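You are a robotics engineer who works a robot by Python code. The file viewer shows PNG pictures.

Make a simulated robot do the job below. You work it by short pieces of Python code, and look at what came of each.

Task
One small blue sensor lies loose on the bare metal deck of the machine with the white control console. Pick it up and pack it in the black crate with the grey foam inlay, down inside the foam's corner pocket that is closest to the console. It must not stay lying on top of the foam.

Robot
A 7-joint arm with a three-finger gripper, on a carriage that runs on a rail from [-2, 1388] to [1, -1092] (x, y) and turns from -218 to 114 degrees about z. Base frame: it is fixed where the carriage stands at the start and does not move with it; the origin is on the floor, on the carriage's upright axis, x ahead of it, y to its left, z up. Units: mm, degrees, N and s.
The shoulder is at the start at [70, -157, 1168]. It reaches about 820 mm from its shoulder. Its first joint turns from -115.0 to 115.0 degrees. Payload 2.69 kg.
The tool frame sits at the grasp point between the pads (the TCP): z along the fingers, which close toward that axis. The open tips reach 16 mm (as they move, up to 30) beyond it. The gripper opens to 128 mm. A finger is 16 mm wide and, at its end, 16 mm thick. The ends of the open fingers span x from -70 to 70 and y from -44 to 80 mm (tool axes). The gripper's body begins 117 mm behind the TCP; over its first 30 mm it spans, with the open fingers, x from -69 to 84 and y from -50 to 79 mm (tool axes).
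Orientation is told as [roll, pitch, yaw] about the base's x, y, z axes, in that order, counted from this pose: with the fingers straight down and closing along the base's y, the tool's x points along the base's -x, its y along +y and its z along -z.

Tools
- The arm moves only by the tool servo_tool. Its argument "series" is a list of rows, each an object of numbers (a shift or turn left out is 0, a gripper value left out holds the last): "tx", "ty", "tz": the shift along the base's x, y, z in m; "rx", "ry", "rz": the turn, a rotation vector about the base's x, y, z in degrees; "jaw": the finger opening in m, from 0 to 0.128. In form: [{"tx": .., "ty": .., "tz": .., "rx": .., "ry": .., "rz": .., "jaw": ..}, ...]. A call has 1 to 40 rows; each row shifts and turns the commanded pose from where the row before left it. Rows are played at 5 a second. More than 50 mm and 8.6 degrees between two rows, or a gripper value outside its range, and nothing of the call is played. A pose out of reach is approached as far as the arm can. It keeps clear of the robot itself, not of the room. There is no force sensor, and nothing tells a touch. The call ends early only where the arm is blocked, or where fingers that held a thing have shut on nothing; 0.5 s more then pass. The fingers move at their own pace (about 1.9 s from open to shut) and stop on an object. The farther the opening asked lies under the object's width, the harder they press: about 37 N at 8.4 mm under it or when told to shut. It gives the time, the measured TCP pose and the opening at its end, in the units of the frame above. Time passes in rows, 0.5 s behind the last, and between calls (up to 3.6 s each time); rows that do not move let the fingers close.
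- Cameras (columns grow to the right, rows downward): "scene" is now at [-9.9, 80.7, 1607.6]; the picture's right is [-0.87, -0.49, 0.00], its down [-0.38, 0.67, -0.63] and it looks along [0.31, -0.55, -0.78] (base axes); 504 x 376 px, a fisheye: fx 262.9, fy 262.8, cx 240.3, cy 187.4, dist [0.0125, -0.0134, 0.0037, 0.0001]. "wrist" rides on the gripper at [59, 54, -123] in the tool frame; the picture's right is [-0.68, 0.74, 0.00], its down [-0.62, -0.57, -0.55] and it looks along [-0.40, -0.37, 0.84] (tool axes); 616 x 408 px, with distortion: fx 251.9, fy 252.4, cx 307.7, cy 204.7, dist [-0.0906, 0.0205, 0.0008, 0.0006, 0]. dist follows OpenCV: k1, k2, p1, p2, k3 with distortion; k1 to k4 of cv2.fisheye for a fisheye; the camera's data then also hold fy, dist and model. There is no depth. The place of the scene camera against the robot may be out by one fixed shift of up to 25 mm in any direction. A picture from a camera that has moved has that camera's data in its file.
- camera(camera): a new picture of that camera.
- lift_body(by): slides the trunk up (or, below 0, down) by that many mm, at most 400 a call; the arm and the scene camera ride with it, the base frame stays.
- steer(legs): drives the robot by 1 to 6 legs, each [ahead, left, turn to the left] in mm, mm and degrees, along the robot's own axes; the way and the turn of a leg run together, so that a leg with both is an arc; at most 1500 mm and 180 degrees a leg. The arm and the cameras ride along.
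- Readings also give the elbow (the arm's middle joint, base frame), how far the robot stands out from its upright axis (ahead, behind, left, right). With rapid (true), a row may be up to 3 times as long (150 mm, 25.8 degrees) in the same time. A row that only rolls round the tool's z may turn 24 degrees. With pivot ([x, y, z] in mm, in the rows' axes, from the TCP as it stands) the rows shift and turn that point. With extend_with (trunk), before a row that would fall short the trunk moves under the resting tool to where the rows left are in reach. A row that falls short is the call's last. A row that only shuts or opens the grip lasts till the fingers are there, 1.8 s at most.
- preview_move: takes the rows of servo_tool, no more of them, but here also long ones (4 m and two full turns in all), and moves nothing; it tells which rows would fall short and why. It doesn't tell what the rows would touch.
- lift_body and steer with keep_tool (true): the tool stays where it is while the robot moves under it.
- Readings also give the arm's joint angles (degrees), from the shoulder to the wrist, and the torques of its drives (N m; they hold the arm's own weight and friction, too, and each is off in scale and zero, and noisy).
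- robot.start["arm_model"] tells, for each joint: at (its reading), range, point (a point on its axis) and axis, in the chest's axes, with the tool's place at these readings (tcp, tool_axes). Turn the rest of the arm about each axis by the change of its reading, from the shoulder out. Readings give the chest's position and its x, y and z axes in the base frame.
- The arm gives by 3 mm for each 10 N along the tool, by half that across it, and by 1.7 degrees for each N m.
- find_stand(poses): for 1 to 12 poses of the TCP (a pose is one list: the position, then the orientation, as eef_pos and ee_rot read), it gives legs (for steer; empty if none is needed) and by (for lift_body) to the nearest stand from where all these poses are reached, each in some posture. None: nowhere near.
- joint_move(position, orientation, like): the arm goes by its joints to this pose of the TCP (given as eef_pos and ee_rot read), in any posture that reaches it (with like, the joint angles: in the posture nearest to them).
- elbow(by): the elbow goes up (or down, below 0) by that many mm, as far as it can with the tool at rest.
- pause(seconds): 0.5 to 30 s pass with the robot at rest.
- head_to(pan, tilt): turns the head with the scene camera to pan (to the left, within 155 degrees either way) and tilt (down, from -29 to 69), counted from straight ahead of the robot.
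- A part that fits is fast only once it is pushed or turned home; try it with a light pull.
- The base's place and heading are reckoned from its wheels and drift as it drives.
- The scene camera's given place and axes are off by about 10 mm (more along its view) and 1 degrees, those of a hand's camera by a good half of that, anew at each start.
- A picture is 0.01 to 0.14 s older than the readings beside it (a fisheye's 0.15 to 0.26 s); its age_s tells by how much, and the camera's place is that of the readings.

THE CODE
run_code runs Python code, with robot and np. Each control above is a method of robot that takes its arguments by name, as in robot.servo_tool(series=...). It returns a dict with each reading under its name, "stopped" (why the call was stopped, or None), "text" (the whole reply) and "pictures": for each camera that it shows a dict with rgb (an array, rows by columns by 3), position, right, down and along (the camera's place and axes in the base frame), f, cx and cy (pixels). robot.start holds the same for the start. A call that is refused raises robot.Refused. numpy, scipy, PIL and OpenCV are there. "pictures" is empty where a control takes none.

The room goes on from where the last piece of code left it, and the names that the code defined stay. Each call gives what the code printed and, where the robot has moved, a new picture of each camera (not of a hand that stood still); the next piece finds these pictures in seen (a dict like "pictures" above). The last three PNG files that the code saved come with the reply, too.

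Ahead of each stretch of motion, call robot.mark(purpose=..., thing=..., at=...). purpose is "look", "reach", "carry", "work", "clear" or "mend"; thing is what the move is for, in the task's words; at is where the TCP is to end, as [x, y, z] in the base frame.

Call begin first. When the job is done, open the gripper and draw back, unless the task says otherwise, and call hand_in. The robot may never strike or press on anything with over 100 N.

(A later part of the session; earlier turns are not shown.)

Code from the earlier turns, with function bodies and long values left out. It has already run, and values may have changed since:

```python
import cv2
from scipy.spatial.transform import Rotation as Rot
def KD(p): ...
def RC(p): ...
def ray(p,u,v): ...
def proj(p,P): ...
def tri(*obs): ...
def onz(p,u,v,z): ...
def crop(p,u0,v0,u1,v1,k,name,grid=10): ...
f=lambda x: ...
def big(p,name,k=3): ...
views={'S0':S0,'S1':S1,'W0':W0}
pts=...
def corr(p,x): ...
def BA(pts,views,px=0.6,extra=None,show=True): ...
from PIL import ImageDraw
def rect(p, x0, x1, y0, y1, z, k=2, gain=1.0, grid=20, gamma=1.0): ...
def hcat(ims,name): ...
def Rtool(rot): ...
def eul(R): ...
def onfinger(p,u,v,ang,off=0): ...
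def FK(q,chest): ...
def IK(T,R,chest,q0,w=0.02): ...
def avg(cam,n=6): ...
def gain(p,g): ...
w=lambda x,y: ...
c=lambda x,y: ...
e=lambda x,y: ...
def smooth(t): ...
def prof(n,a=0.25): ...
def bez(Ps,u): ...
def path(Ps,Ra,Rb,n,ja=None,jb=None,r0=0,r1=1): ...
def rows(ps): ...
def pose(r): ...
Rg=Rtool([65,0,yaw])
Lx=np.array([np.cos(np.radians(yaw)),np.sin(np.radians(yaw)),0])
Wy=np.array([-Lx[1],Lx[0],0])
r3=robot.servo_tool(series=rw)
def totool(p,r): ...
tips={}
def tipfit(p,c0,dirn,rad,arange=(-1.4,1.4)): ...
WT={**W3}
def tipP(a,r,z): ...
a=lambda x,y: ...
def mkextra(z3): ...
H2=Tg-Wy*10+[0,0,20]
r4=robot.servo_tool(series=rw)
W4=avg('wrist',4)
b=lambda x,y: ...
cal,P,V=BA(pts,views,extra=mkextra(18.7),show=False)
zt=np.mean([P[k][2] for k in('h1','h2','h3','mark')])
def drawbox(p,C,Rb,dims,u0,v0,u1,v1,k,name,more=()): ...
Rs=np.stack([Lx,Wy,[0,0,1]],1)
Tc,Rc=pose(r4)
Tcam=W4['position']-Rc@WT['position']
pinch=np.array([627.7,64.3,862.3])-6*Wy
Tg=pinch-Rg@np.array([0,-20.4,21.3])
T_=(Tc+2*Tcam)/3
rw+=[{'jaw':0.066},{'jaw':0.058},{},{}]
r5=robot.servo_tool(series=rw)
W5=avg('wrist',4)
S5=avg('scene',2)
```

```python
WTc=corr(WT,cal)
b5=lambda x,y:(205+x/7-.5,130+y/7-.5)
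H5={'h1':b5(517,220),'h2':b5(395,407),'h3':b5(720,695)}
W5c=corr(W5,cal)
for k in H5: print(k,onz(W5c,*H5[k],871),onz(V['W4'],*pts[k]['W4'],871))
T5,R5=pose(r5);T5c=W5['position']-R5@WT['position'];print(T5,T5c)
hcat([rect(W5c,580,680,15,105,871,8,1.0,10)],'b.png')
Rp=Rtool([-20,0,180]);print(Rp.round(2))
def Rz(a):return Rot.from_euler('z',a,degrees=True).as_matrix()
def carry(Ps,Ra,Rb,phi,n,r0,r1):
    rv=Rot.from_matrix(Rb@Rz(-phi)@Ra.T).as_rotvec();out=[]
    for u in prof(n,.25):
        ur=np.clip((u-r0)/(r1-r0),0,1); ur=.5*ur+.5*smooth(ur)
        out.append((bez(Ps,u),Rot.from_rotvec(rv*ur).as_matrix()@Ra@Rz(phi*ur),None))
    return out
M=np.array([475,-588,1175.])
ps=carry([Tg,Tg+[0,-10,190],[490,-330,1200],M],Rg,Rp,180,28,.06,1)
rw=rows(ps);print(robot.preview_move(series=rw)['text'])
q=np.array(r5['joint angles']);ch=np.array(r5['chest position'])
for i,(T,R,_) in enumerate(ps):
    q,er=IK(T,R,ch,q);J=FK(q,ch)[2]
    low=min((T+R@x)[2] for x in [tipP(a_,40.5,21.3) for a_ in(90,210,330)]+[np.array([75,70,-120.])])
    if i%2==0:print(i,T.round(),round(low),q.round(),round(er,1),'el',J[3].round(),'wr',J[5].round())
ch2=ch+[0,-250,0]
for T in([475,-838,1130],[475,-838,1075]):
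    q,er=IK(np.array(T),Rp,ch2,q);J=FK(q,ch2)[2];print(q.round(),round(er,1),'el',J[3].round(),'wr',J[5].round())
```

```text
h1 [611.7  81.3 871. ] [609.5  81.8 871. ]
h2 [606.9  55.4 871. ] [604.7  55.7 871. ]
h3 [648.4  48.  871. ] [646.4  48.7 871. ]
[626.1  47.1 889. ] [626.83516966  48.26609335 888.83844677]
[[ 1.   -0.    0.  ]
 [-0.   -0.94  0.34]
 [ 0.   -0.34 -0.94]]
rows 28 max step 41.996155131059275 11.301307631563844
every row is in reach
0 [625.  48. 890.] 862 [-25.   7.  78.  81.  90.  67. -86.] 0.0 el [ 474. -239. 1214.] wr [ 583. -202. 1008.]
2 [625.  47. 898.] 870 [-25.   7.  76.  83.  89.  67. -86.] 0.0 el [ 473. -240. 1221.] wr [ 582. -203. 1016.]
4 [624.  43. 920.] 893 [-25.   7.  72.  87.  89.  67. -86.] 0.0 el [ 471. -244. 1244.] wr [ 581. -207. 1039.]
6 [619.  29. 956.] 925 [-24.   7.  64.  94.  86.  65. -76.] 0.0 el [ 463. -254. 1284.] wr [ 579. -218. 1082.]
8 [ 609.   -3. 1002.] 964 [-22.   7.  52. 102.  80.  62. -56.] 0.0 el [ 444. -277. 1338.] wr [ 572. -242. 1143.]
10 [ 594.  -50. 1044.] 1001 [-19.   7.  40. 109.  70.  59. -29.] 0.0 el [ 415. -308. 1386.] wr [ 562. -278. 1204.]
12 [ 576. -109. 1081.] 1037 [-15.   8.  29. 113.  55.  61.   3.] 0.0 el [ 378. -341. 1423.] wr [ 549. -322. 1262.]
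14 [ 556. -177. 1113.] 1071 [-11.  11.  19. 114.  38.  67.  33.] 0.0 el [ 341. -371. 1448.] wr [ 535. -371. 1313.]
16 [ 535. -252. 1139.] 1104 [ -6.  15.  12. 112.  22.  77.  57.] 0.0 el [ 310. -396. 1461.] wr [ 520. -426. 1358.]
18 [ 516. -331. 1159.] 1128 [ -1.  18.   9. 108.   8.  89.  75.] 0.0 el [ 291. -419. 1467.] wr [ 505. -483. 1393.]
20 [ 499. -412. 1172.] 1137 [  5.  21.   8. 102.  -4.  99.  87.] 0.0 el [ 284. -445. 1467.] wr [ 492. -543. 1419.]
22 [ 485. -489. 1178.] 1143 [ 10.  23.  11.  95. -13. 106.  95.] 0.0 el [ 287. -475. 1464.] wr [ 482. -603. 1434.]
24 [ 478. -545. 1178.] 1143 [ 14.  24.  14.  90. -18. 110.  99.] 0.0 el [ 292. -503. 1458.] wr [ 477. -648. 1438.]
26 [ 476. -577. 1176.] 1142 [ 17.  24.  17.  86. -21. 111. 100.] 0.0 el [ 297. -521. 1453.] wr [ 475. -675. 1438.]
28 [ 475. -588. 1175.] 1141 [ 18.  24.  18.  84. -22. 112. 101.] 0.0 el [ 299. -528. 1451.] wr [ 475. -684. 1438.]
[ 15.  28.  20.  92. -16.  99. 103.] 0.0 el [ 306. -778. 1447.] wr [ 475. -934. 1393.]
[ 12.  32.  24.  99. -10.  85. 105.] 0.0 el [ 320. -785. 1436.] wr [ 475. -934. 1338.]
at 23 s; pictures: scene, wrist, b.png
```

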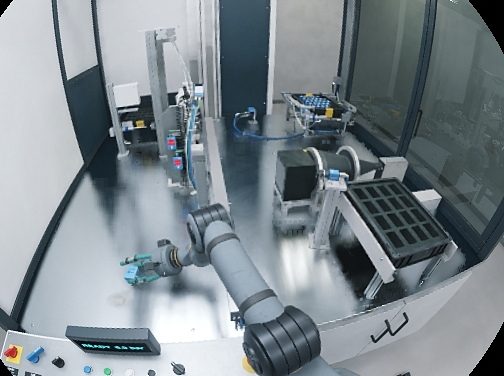

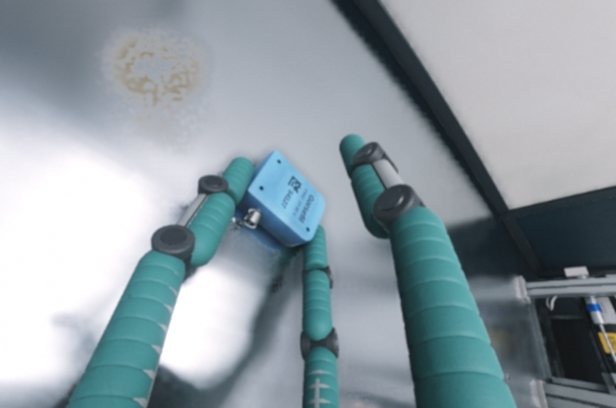

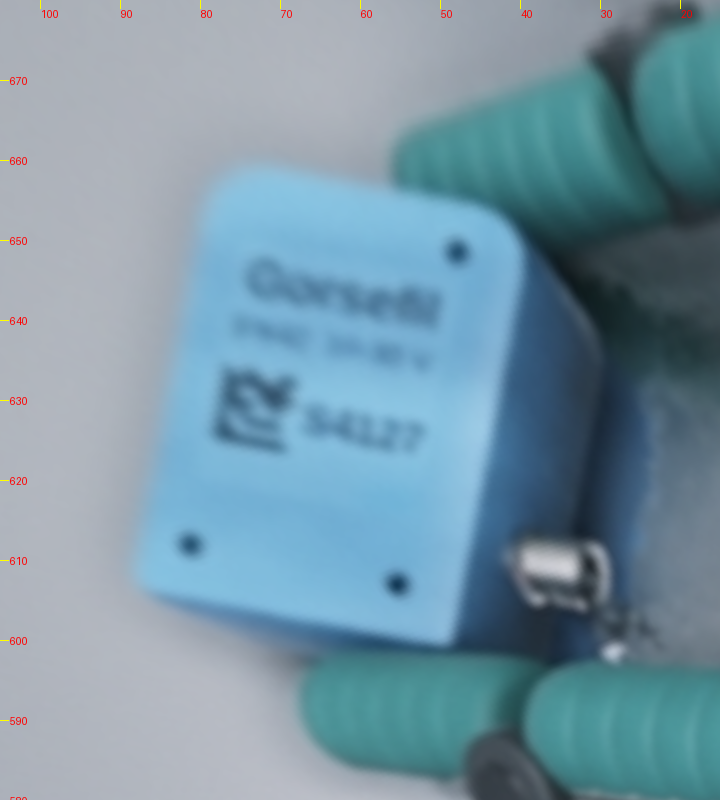

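```python
def carry(Ps,Ra,Rb,phi,n,r0,r1):
    rv=Rot.from_matrix(Rb@Rz(-phi)@Ra.T).as_rotvec();out=[]
    for u in prof(n,.18):
        ur=np.clip((u-r0)/(r1-r0),0,1); ur=.8*ur+.2*smooth(ur)
        out.append((bez(Ps,u),Rot.from_rotvec(rv*ur).as_matrix()@Ra@Rz(phi*ur),None))
    return out
M=np.array([475,-588,1155.])
rw=rows(carry([Tg,Tg+[0,-10,190],[490,-330,1180],M],Rg,Rp,180,32,.05,1))
robot.mark(purpose="carry",thing="blue sensor to the foam's corner pocket closest to the console",at=[475,-837,1078])
r6=robot.servo_tool(series=rw);print(r6['text'])
W6=avg('wrist',2);big(W6,'a.png')
```

```text
rows 32 max step 33.452868999227285 7.876177266427617
time: 30.2
eef_pos: [476.8, -591.1, 1154.9]
ee_rot: [-20.2, 0.2, 180.1]
grip_width: 64.9
joint angles: [18.0, 23.4, 18.2, 88.2, -18.5, 105.7, 102.4]
joint torques: [-0.03, -0.07, -13.08, -7.13, 0.62, 0.88, -0.03]
elbow: [303.4, -530.1, 1448.2]
joints allow a turn about the tool's z of: [110.0, -290.0]
trunk travel left (down, up): [-805.0, 185.0]
robot x, y, heading: [1.9, -398.5, -0.3]
stands out: [560.0, 219.0, 1998.0, 903.0]
chest position: [-0.9, -399.9, 1188.2]
chest axes: [[1.0, -0.0044, 0.0], [0.0044, 1.0, 0.0001], [0.0, -0.0001, 1.0]]
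head pan, tilt: [-8.0, 34.9]
at 31 s; pictures: scene, wrist, a.png
```

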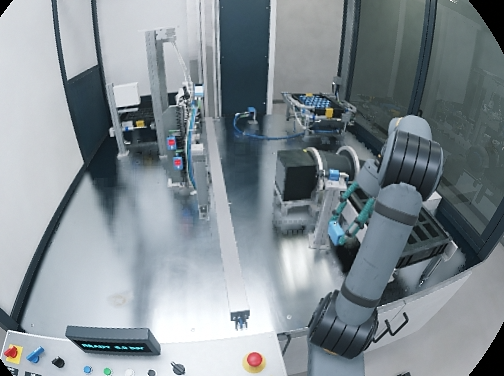

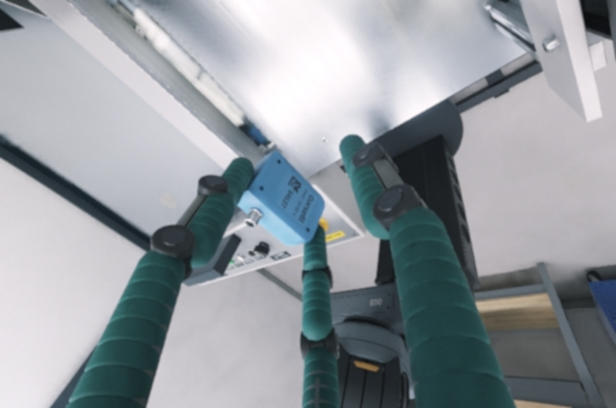

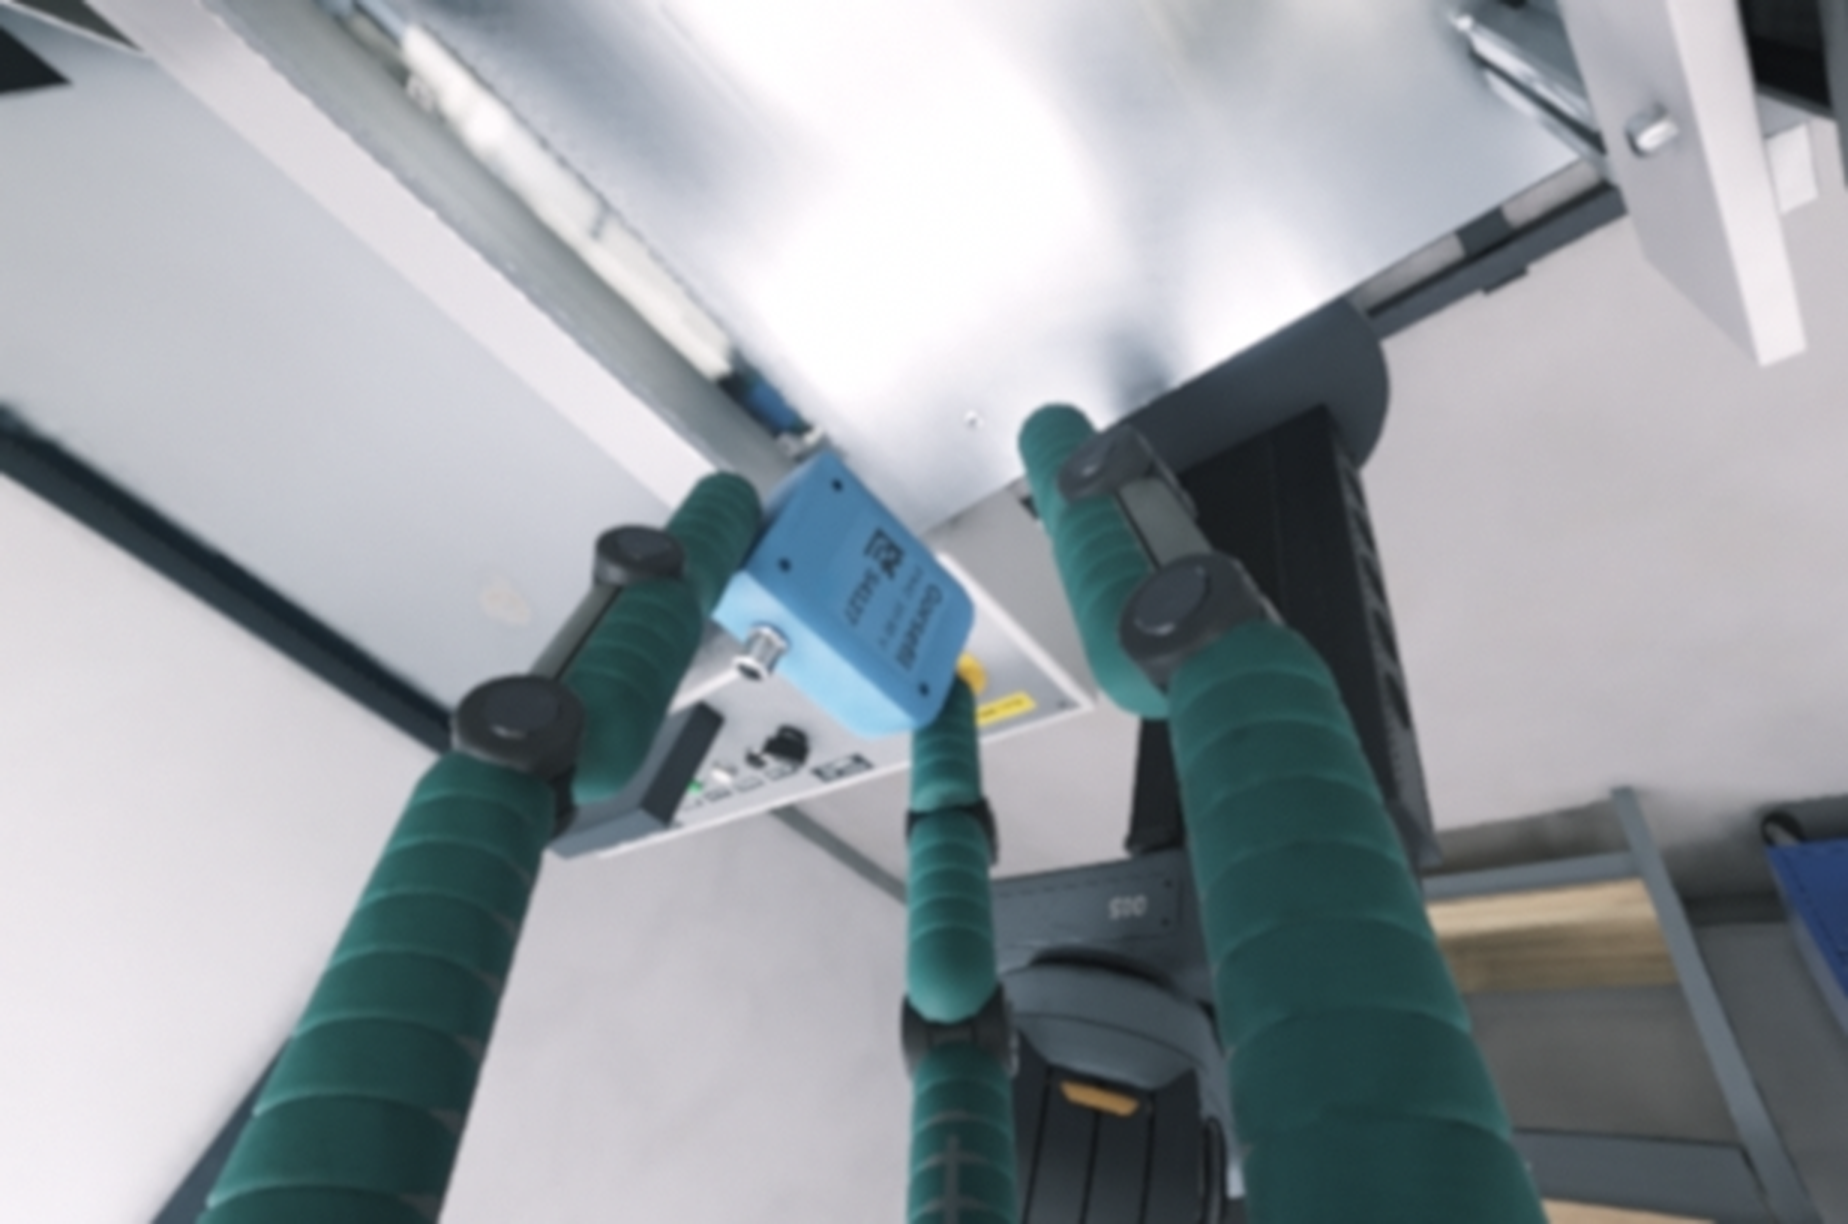

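```python
r7=robot.steer(legs=[[0,-247,0]]);print(r7['text'])
W7=avg('wrist',4);S7=avg('scene',2);big(gain(W7,1.3),'a.png');big(S7,'b.png')
```

```text
time: 34.4
eef_pos: [477.2, -835.3, 1153.9]
ee_rot: [-20.3, 0.0, -179.7]
grip_width: 64.9
joint angles: [18.0, 23.4, 18.2, 88.2, -18.5, 105.7, 102.3]
joint torques: [-1.53, -0.78, -13.44, -7.52, 0.66, 1.03, 0.04]
elbow: [302.0, -773.4, 1451.1]
trunk travel left (down, up): [-805.0, 185.0]
robot x, y, heading: [1.4, -644.6, -0.2]
stands out: [561.0, 218.0, 2243.0, 658.0]
chest position: [2.2, -646.8, 1188.5]
chest axes: [[1.0, -0.0012, -0.0002], [0.0012, 1.0, 0.0022], [0.0002, -0.0022, 1.0]]
head pan, tilt: [-8.0, 34.9]
at 36 s; pictures: scene, wrist, a.png, b.png
```

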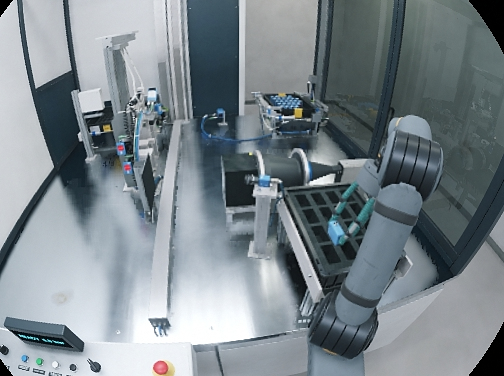

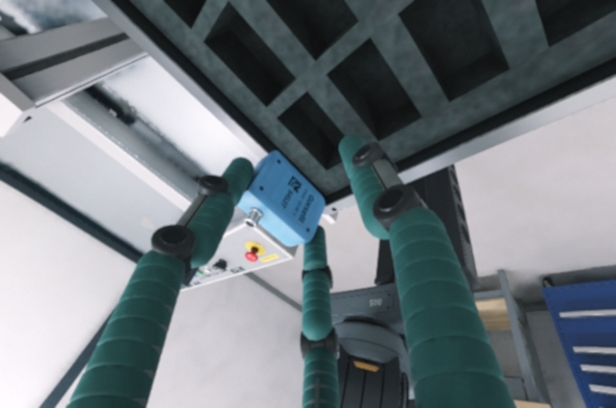

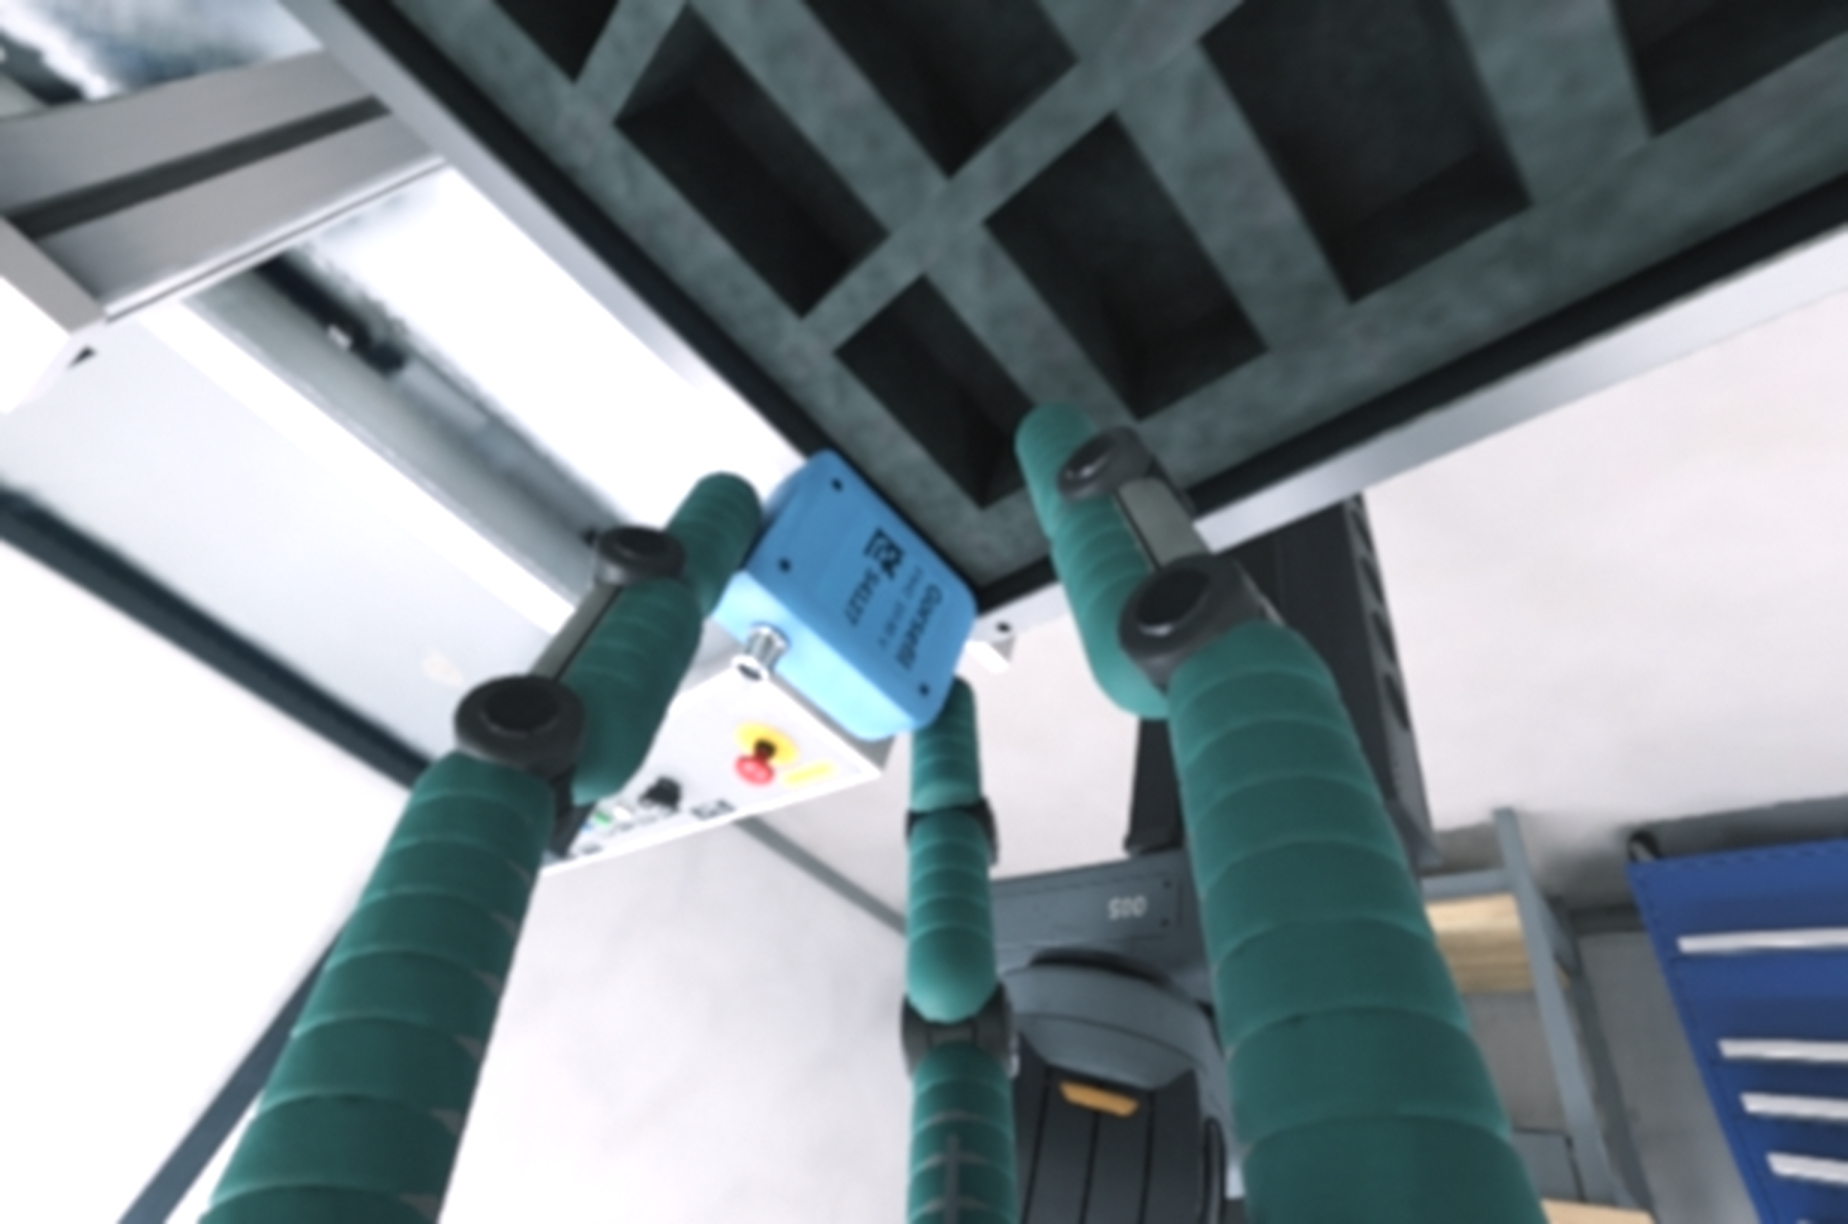

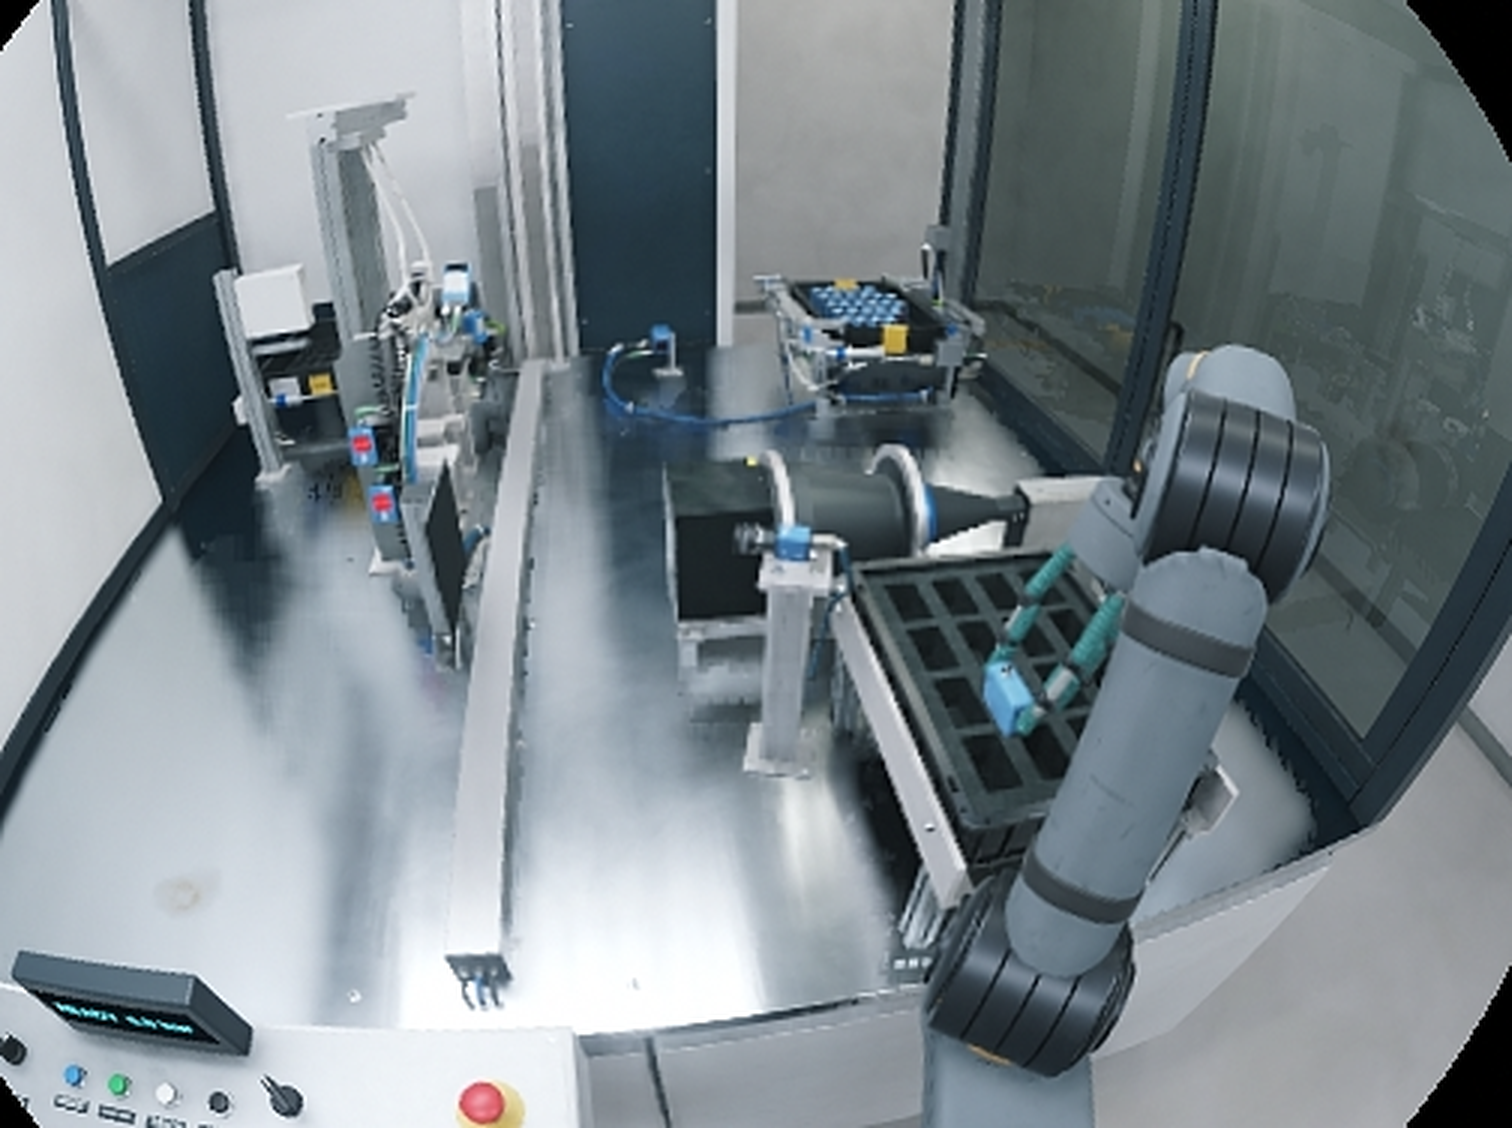

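```python
W7c=corr(W7,cal);S7c=corr(S7,cal)
cs={'A':(981,511),'C':(925,273),'D':(833,352),'A2':(1139,421),'B2':(1270,350),'C2':(1114,111),'D2':(984,221),'A3':(1352,305),'B3':(1533,204),'D3':(1198,42),'A4':(1654,138),'nA':(802,320),'nB':(890,234),'nD':(613,124),'nA2':(950,180)}
for z in(1050,1054,1058):
    print(z,{k:tuple(onz(W7c,f(u),f(v),z)[:2].tolist()) for k,(u,v) in cs.items()})
# tool pose from the camera's data
R7=RC(W7)@np.linalg.inv(RC(WT));T7=W7['position']-R7@WT['position'];print(T7,eul(R7))
Cs_t=R5.T@(np.array([629.3,64.2,861.])-T5c);Rs_t=R5.T@Rs;print(Cs_t)
print('sensor centre',T7+R7@Cs_t,'\n',(R7@Rs_t).round(3))
for a_ in(90,210,330):print(a_,T7+R7@tipP(a_,40.5,21.3))
hcat([rect(p,390,610,-960,-740,1054,4,2.0) for p in(W7c,S7c)],'a.png')
drawbox(W7c,T7+R7@Cs_t,R7@Rs_t,np.array([54.5,40,20]),205,135,340,260,7,'b.png')
```

```text
1050 {'A': (438.3, -788.4), 'C': (509.5, -828.9), 'D': (509.8, -788.9), 'A2': (438.7, -850.8), 'B2': (438.2, -890.6), 'C2': (509.7, -890.5), 'D2': (509.7, -850.8), 'A3': (438.1, -912.1), 'B3': (438.4, -952.3), 'D3': (509.6, -911.7), 'A4': (438.2, -973.9), 'nA': (522.8, -788.8), 'nB': (523.2, -828.5), 'nD': (594.2, -788.6), 'nA2': (522.7, -850.5)}
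1054 {'A': (440.2, -791.2), 'C': (510.0, -830.8), 'D': (510.3, -791.7), 'A2': (440.6, -852.3), 'B2': (440.1, -891.3), 'C2': (510.2, -891.2), 'D2': (510.2, -852.3), 'A3': (440.0, -912.4), 'B3': (440.3, -951.7), 'D3': (510.0, -912.0), 'A4': (440.1, -972.9), 'nA': (523.0, -791.5), 'nB': (523.4, -830.5), 'nD': (593.0, -791.3), 'nA2': (523.0, -852.0)}
1058 {'A': (442.1, -793.9), 'C': (510.4, -832.8), 'D': (510.7, -794.4), 'A2': (442.5, -853.8), 'B2': (442.0, -892.1), 'C2': (510.7, -891.9), 'D2': (510.7, -853.8), 'A3': (441.9, -912.7), 'B3': (442.2, -951.2), 'D3': (510.5, -912.3), 'A4': (442.0, -972.0), 'nA': (523.2, -794.3), 'nB': (523.6, -832.4), 'nD': (591.8, -794.1), 'nA2': (523.2, -853.5)}
[ 476.64340095 -830.56453712 1154.59505084] [-1.99616865e+01  4.38630420e-02 -1.79670567e+02]
[  0.17837712 -18.46315146  26.34433731]
sensor centre [ 476.68469382 -804.21399677 1136.13636879] 
 [[-1.     0.001  0.007]
 [-0.008 -0.086 -0.996]
 [-0.001 -0.996  0.086]]
90 [ 476.84560919 -861.3627545  1120.74606588]
210 [ 441.43045521 -804.45978958 1141.46066195]
330 [ 511.5745767  -804.05529605 1141.51491876]
at 36 s; pictures: a.png, b.png
```

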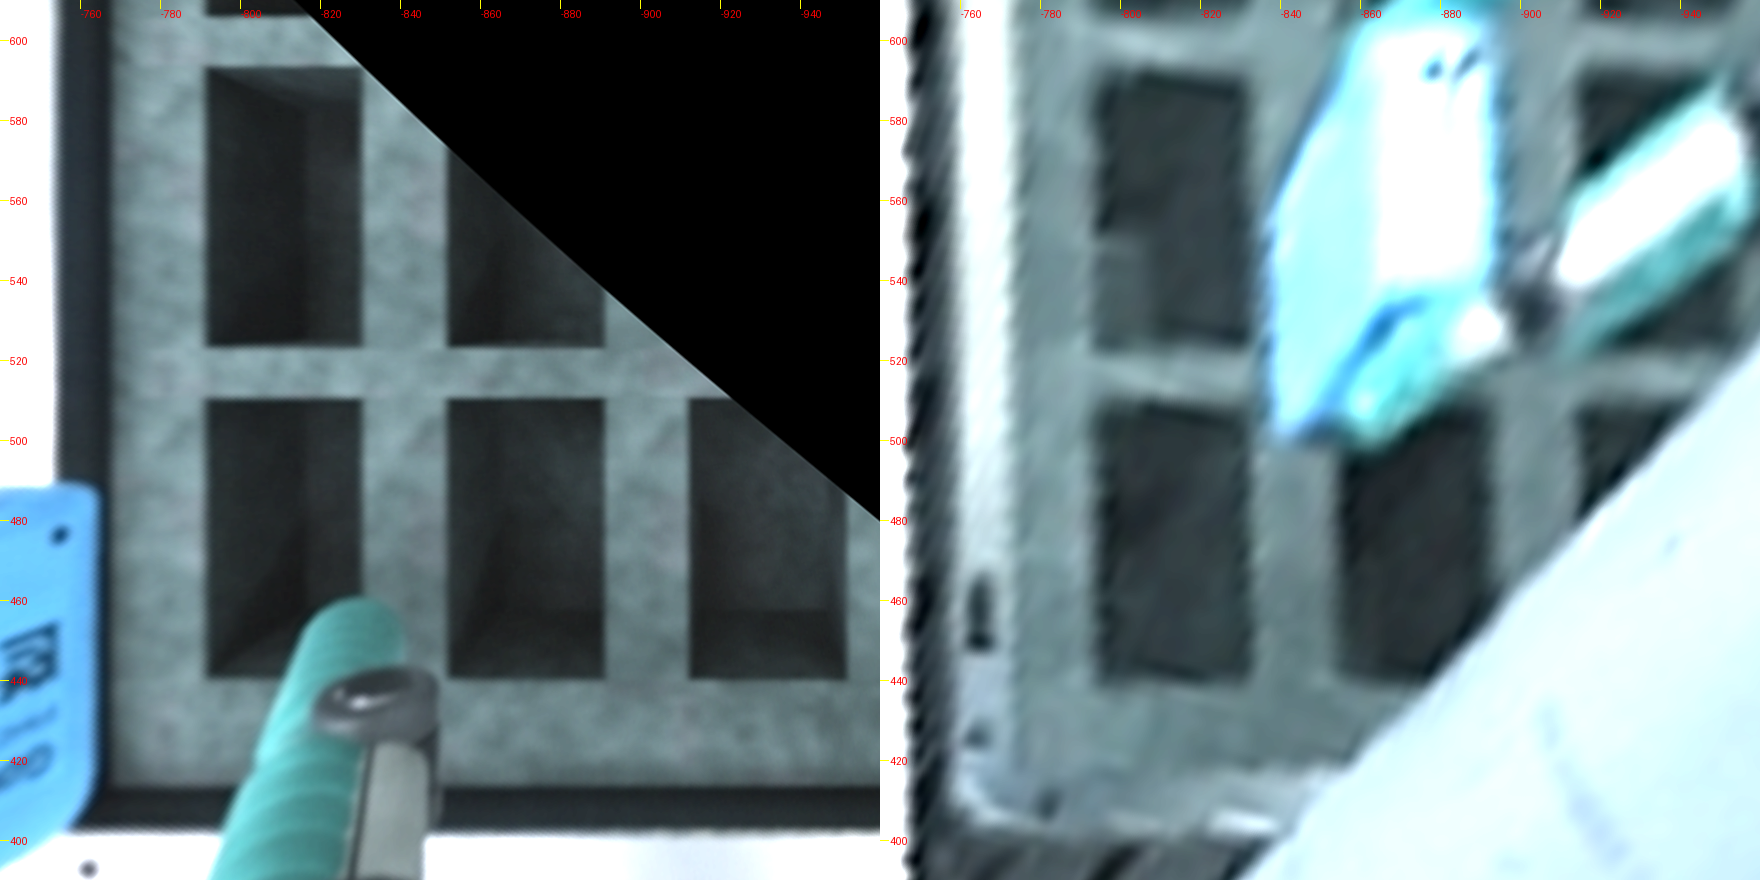

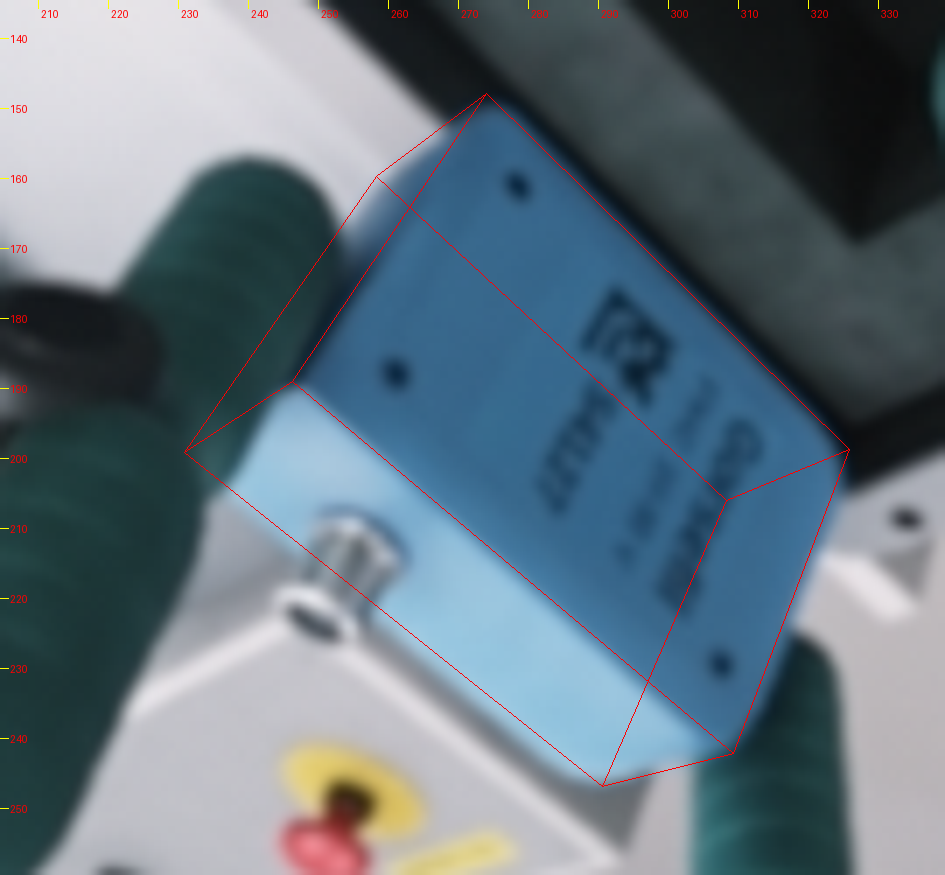

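```python
W8=avg('wrist',2);W8c=corr(W8,cal)
g7=cv2.cvtColor(gain(W7,2)['rgb'],cv2.COLOR_RGB2GRAY);g8=cv2.cvtColor(gain(W8,2)['rgb'],cv2.COLOR_RGB2GRAY)
p0=np.array([[f(u),f(v)] for u,v in cs.values()],np.float32)
p1,st,_=cv2.calcOpticalFlowPyrLK(g7,g8,p0,None,winSize=(13,13),maxLevel=1)
Q={k:onz(W8c,*p,1053) for k,p in zip(cs,p1)};print(np.abs(p1-p0).max(),Q['A'],Q['C'],Q['D'])
R8=RC(W8)@np.linalg.inv(RC(WT));R8=Rot.from_matrix(R8).as_matrix();T8=W8['position']-R8@WT['position'];print(T8,eul(R8))
pc=(Q['A']+Q['C'])/2
Rf=Rtool([-22,0,180])
Tf=pc-Rf@Cs_t; Tf[2]=1062.3-(Rf@tipP(210,40.5,21.3))[2]
print(pc,Tf,Tf-T8,'third finger',Tf+Rf@tipP(90,40.5,21.3))
assert np.linalg.norm((Tf-T8)[:2])<15
rw=rows(path([T8,[Tf[0],Tf[1],Tf[2]+50],Tf],R8,Rf,8,r1=.7))
r8=robot.servo_tool(series=rw);print(r8['text'])
W9=avg('wrist',2);S9=avg('scene',1);crop(gain(W9,1.8),195,90,395,280,5,'a.png');crop(gain(S9,1.5),295,205,385,290,10,'b.png')
```

```text
1.1957397 [ 439.9 -790.3 1053. ] [ 509.8 -829.9 1053. ] [ 510.  -790.8 1053. ]
[ 476.63896371 -830.89834622 1154.56792334] [-2.00017225e+01  3.96846756e-02 -1.79674413e+02]
[ 474.85 -810.1  1053.  ] [ 474.67162288 -837.08749839 1074.46323259] [ -1.96734083  -6.18915217 -80.10469075] third finger [ 474.67162288 -866.65932406 1039.54264945]
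rows 8 max step 15.018478355759838 0.4821198167591216
time: 40.1
eef_pos: [476.5, -840.8, 1075.0]
ee_rot: [-22.0, 0.1, 179.9]
grip_width: 64.9
joint angles: [15.2, 29.3, 25.4, 97.9, -9.0, 86.9, 103.2]
joint torques: [-0.52, 0.54, -14.29, -6.42, 0.64, 0.89, 0.02]
elbow: [321.6, -793.3, 1432.7]
joints allow a turn about the tool's z of: [70.0, -290.0]
trunk travel left (down, up): [-805.0, 185.0]
robot x, y, heading: [1.4, -644.6, -0.2]
stands out: [559.0, 219.0, 2243.0, 658.0]
chest position: [1.4, -645.1, 1188.1]
chest axes: [[1.0, -0.0013, 0.0], [0.0013, 1.0, 0.0], [0.0, 0.0, 1.0]]
head pan, tilt: [-8.0, 34.9]
at 41 s; pictures: scene, wrist, a.png, b.png
```

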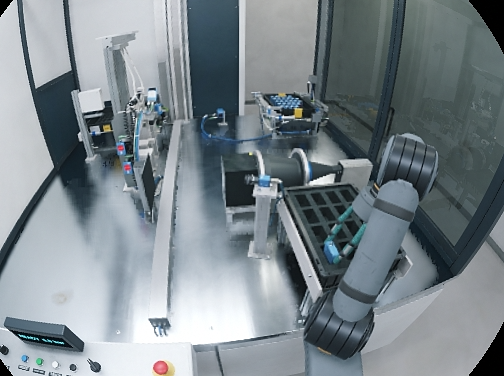

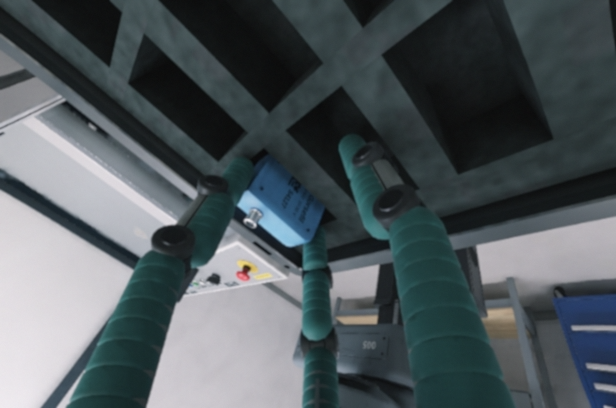

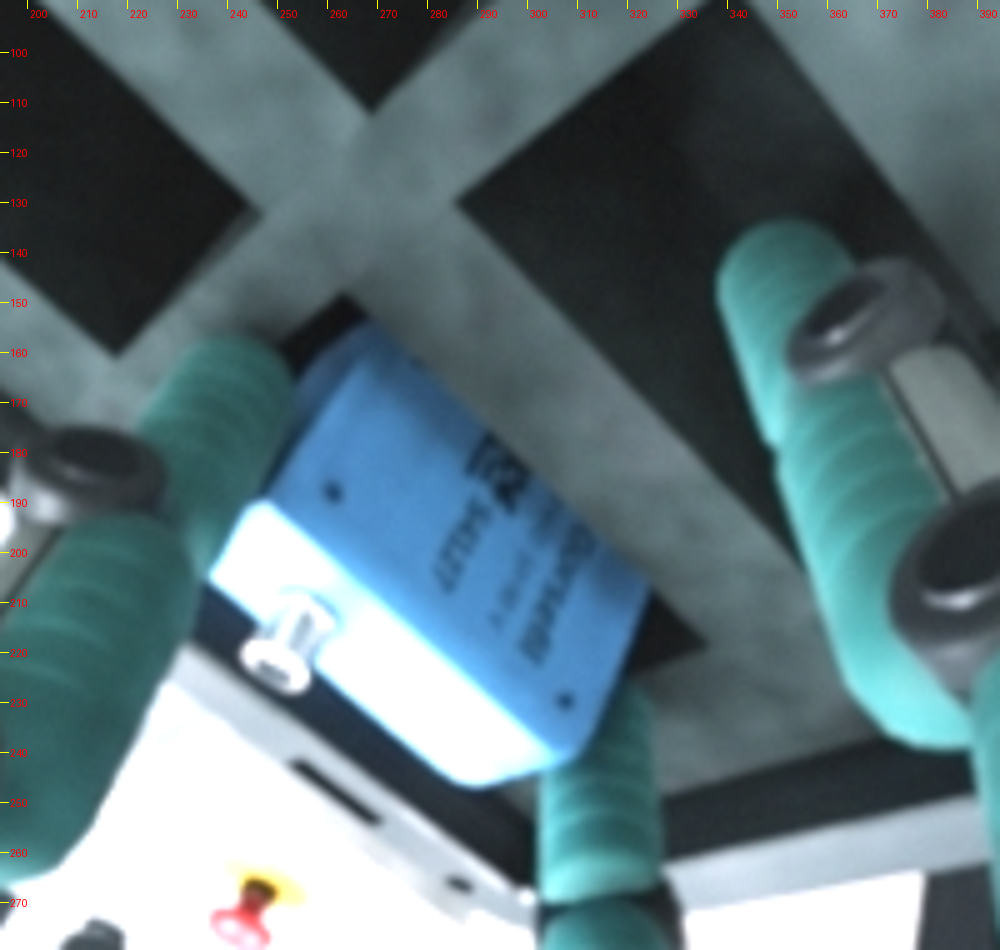

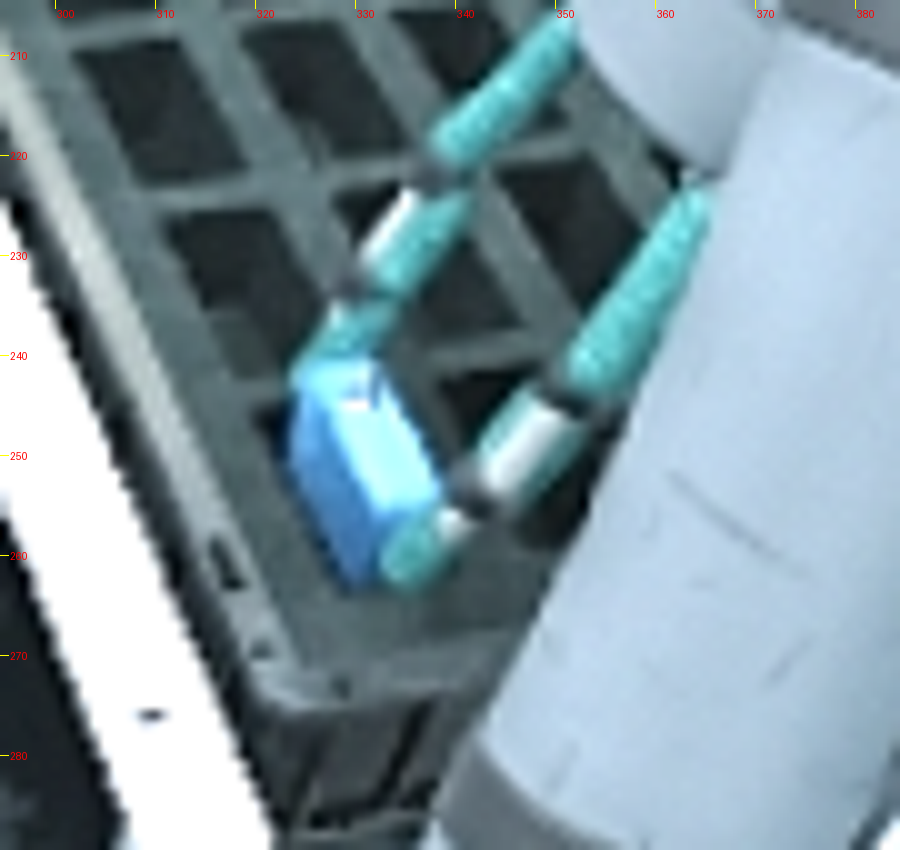

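```python
W9c=corr(W9,cal);g=lambda x,y:(195+x/5-.5,90+y/5-.5)
o9={'C':g(345,291),'D2':g(454,201),'nA':g(117,360),'nA2':g(372,115)}
o8=dict(zip(cs,p1))
for k in o9:print(k,tri((W9c,*o9[k]),(W8c,*o8[k])))
R9=Rot.from_matrix(RC(W9)@np.linalg.inv(RC(WT))).as_matrix();T9=W9['position']-R9@WT['position']
print('C',onz(W9c,*o9['C'],1053),'B',onz(W9c,*g(712,647),1053),'sensor',T9+R9@Cs_t)
for a_ in(90,210,330):print(a_,T9+R9@tipP(a_,40.5,21.3))
```

```text
C (array([ 510.1, -829.3, 1051.9]), [0.5, 0.5])
D2 (array([ 510.5, -851.7, 1053.1]), [0.5, 0.5])
nA (array([ 523.3, -790.8, 1053.2]), [0.2, 0.2])
nA2 (array([ 523.2, -851.2, 1052.4]), [0.2, 0.2])
C [ 510.8 -830.3 1053. ] B [ 439.4 -830.  1053. ] sensor [ 476.16727064 -811.47485658 1057.12027486]
90 [ 475.99868194 -868.0007954  1039.60113662]
210 [ 440.90377062 -811.70145523 1062.39327333]
330 [ 511.05167054 -811.73428491 1062.53839425]
at 41 s; pictures: none, as the robot has not moved
```

```python
robot.mark(purpose="clear",thing="blue sensor in the corner pocket",at=[476,-841,1215])
r10=robot.servo_tool(series=[{'jaw':0.072}]);print(r10['text'])
W10=avg('wrist',1);crop(gain(W10,1.8),195,90,395,280,5,'a.png')
```

```text
time: 41.8
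eef_pos: [476.6, -840.7, 1075.5]
ee_rot: [-22.0, 0.1, 179.9]
grip_width: 71.9
joint angles: [15.2, 29.3, 25.4, 97.9, -9.1, 87.0, 103.2]
joint torques: [0.16, 0.01, -13.64, -6.79, 0.51, 0.98, -0.03]
elbow: [321.6, -793.3, 1432.7]
joints allow a turn about the tool's z of: [70.0, -290.0]
trunk travel left (down, up): [-805.0, 185.0]
robot x, y, heading: [1.4, -644.6, -0.2]
stands out: [559.0, 218.0, 2243.0, 658.0]
chest position: [1.4, -645.0, 1188.1]
chest axes: [[1.0, -0.0012, 0.0], [0.0012, 1.0, 0.0], [0.0, 0.0, 1.0]]
head pan, tilt: [-8.0, 34.9]
at 42 s; pictures: scene, wrist, a.png
```

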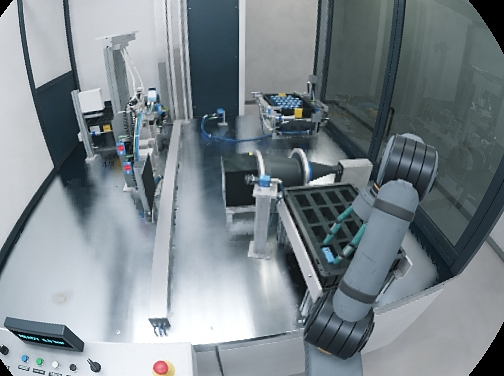

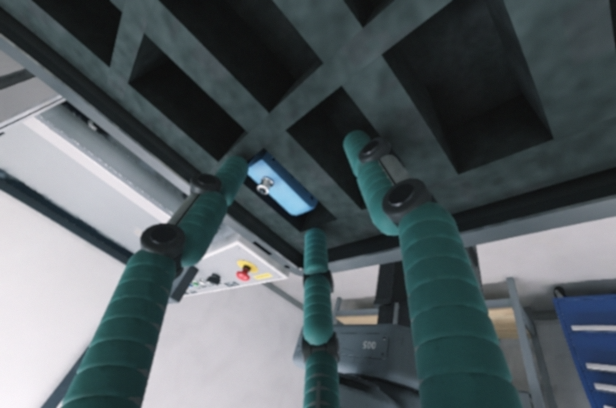

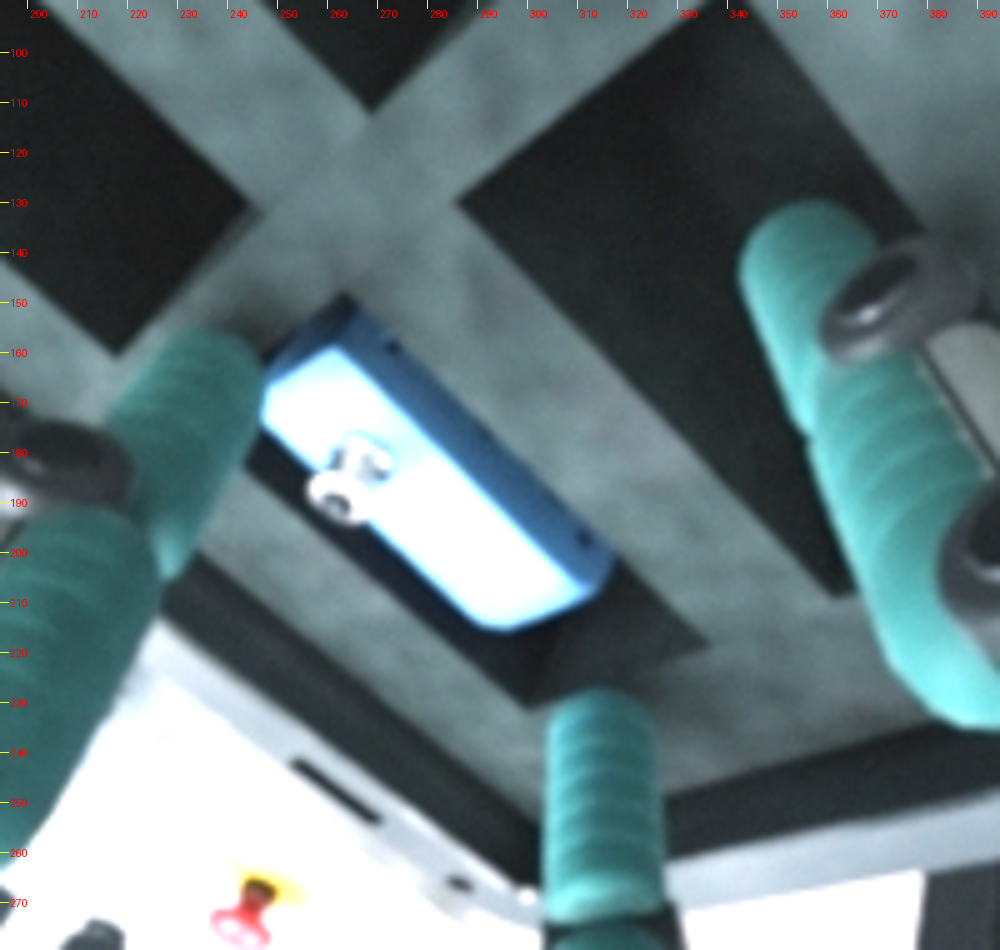

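```python
Tc,Rc=pose(r10)
rw=rows(path([Tc,Tc+[0,0,140]],Rc,Rc,9))
for i,j in zip(range(4,9),(84,96,108,120,128)):rw[i]['jaw']=j/1000
r11=robot.servo_tool(series=rw);print(r11['text'])
W11=avg('wrist',3);S11=avg('scene',2);crop(gain(W11,1.6),270,50,410,180,7,'a.png');big(S11,'b.png')
hcat([rect(corr(p,cal),390,610,-920,-740,1053,4,1.5) for p in(W11,S11)],'c.png')
```

```text
rows 9 max step 20.655737704918238 0.0
time: 44.0
eef_pos: [475.5, -839.6, 1215.1]
ee_rot: [-22.0, -0.2, 179.7]
grip_width: 128.0
joint angles: [24.6, 16.1, 18.6, 73.7, -28.6, 127.7, 95.5]
joint torques: [0.5, -0.1, -12.42, -7.25, 0.72, 1.02, -0.05]
elbow: [298.5, -792.4, 1450.1]
joints allow a turn about the tool's z of: [110.0, -280.0]
trunk travel left (down, up): [-805.0, 185.0]
robot x, y, heading: [1.4, -644.6, -0.2]
stands out: [558.0, 218.0, 2243.0, 658.0]
chest position: [1.4, -644.9, 1188.1]
chest axes: [[1.0, -0.0012, 0.0], [0.0012, 1.0, -0.0001], [0.0, 0.0001, 1.0]]
head pan, tilt: [-8.0, 34.9]
at 44 s; pictures: scene, wrist, a.png, b.png, c.png
```

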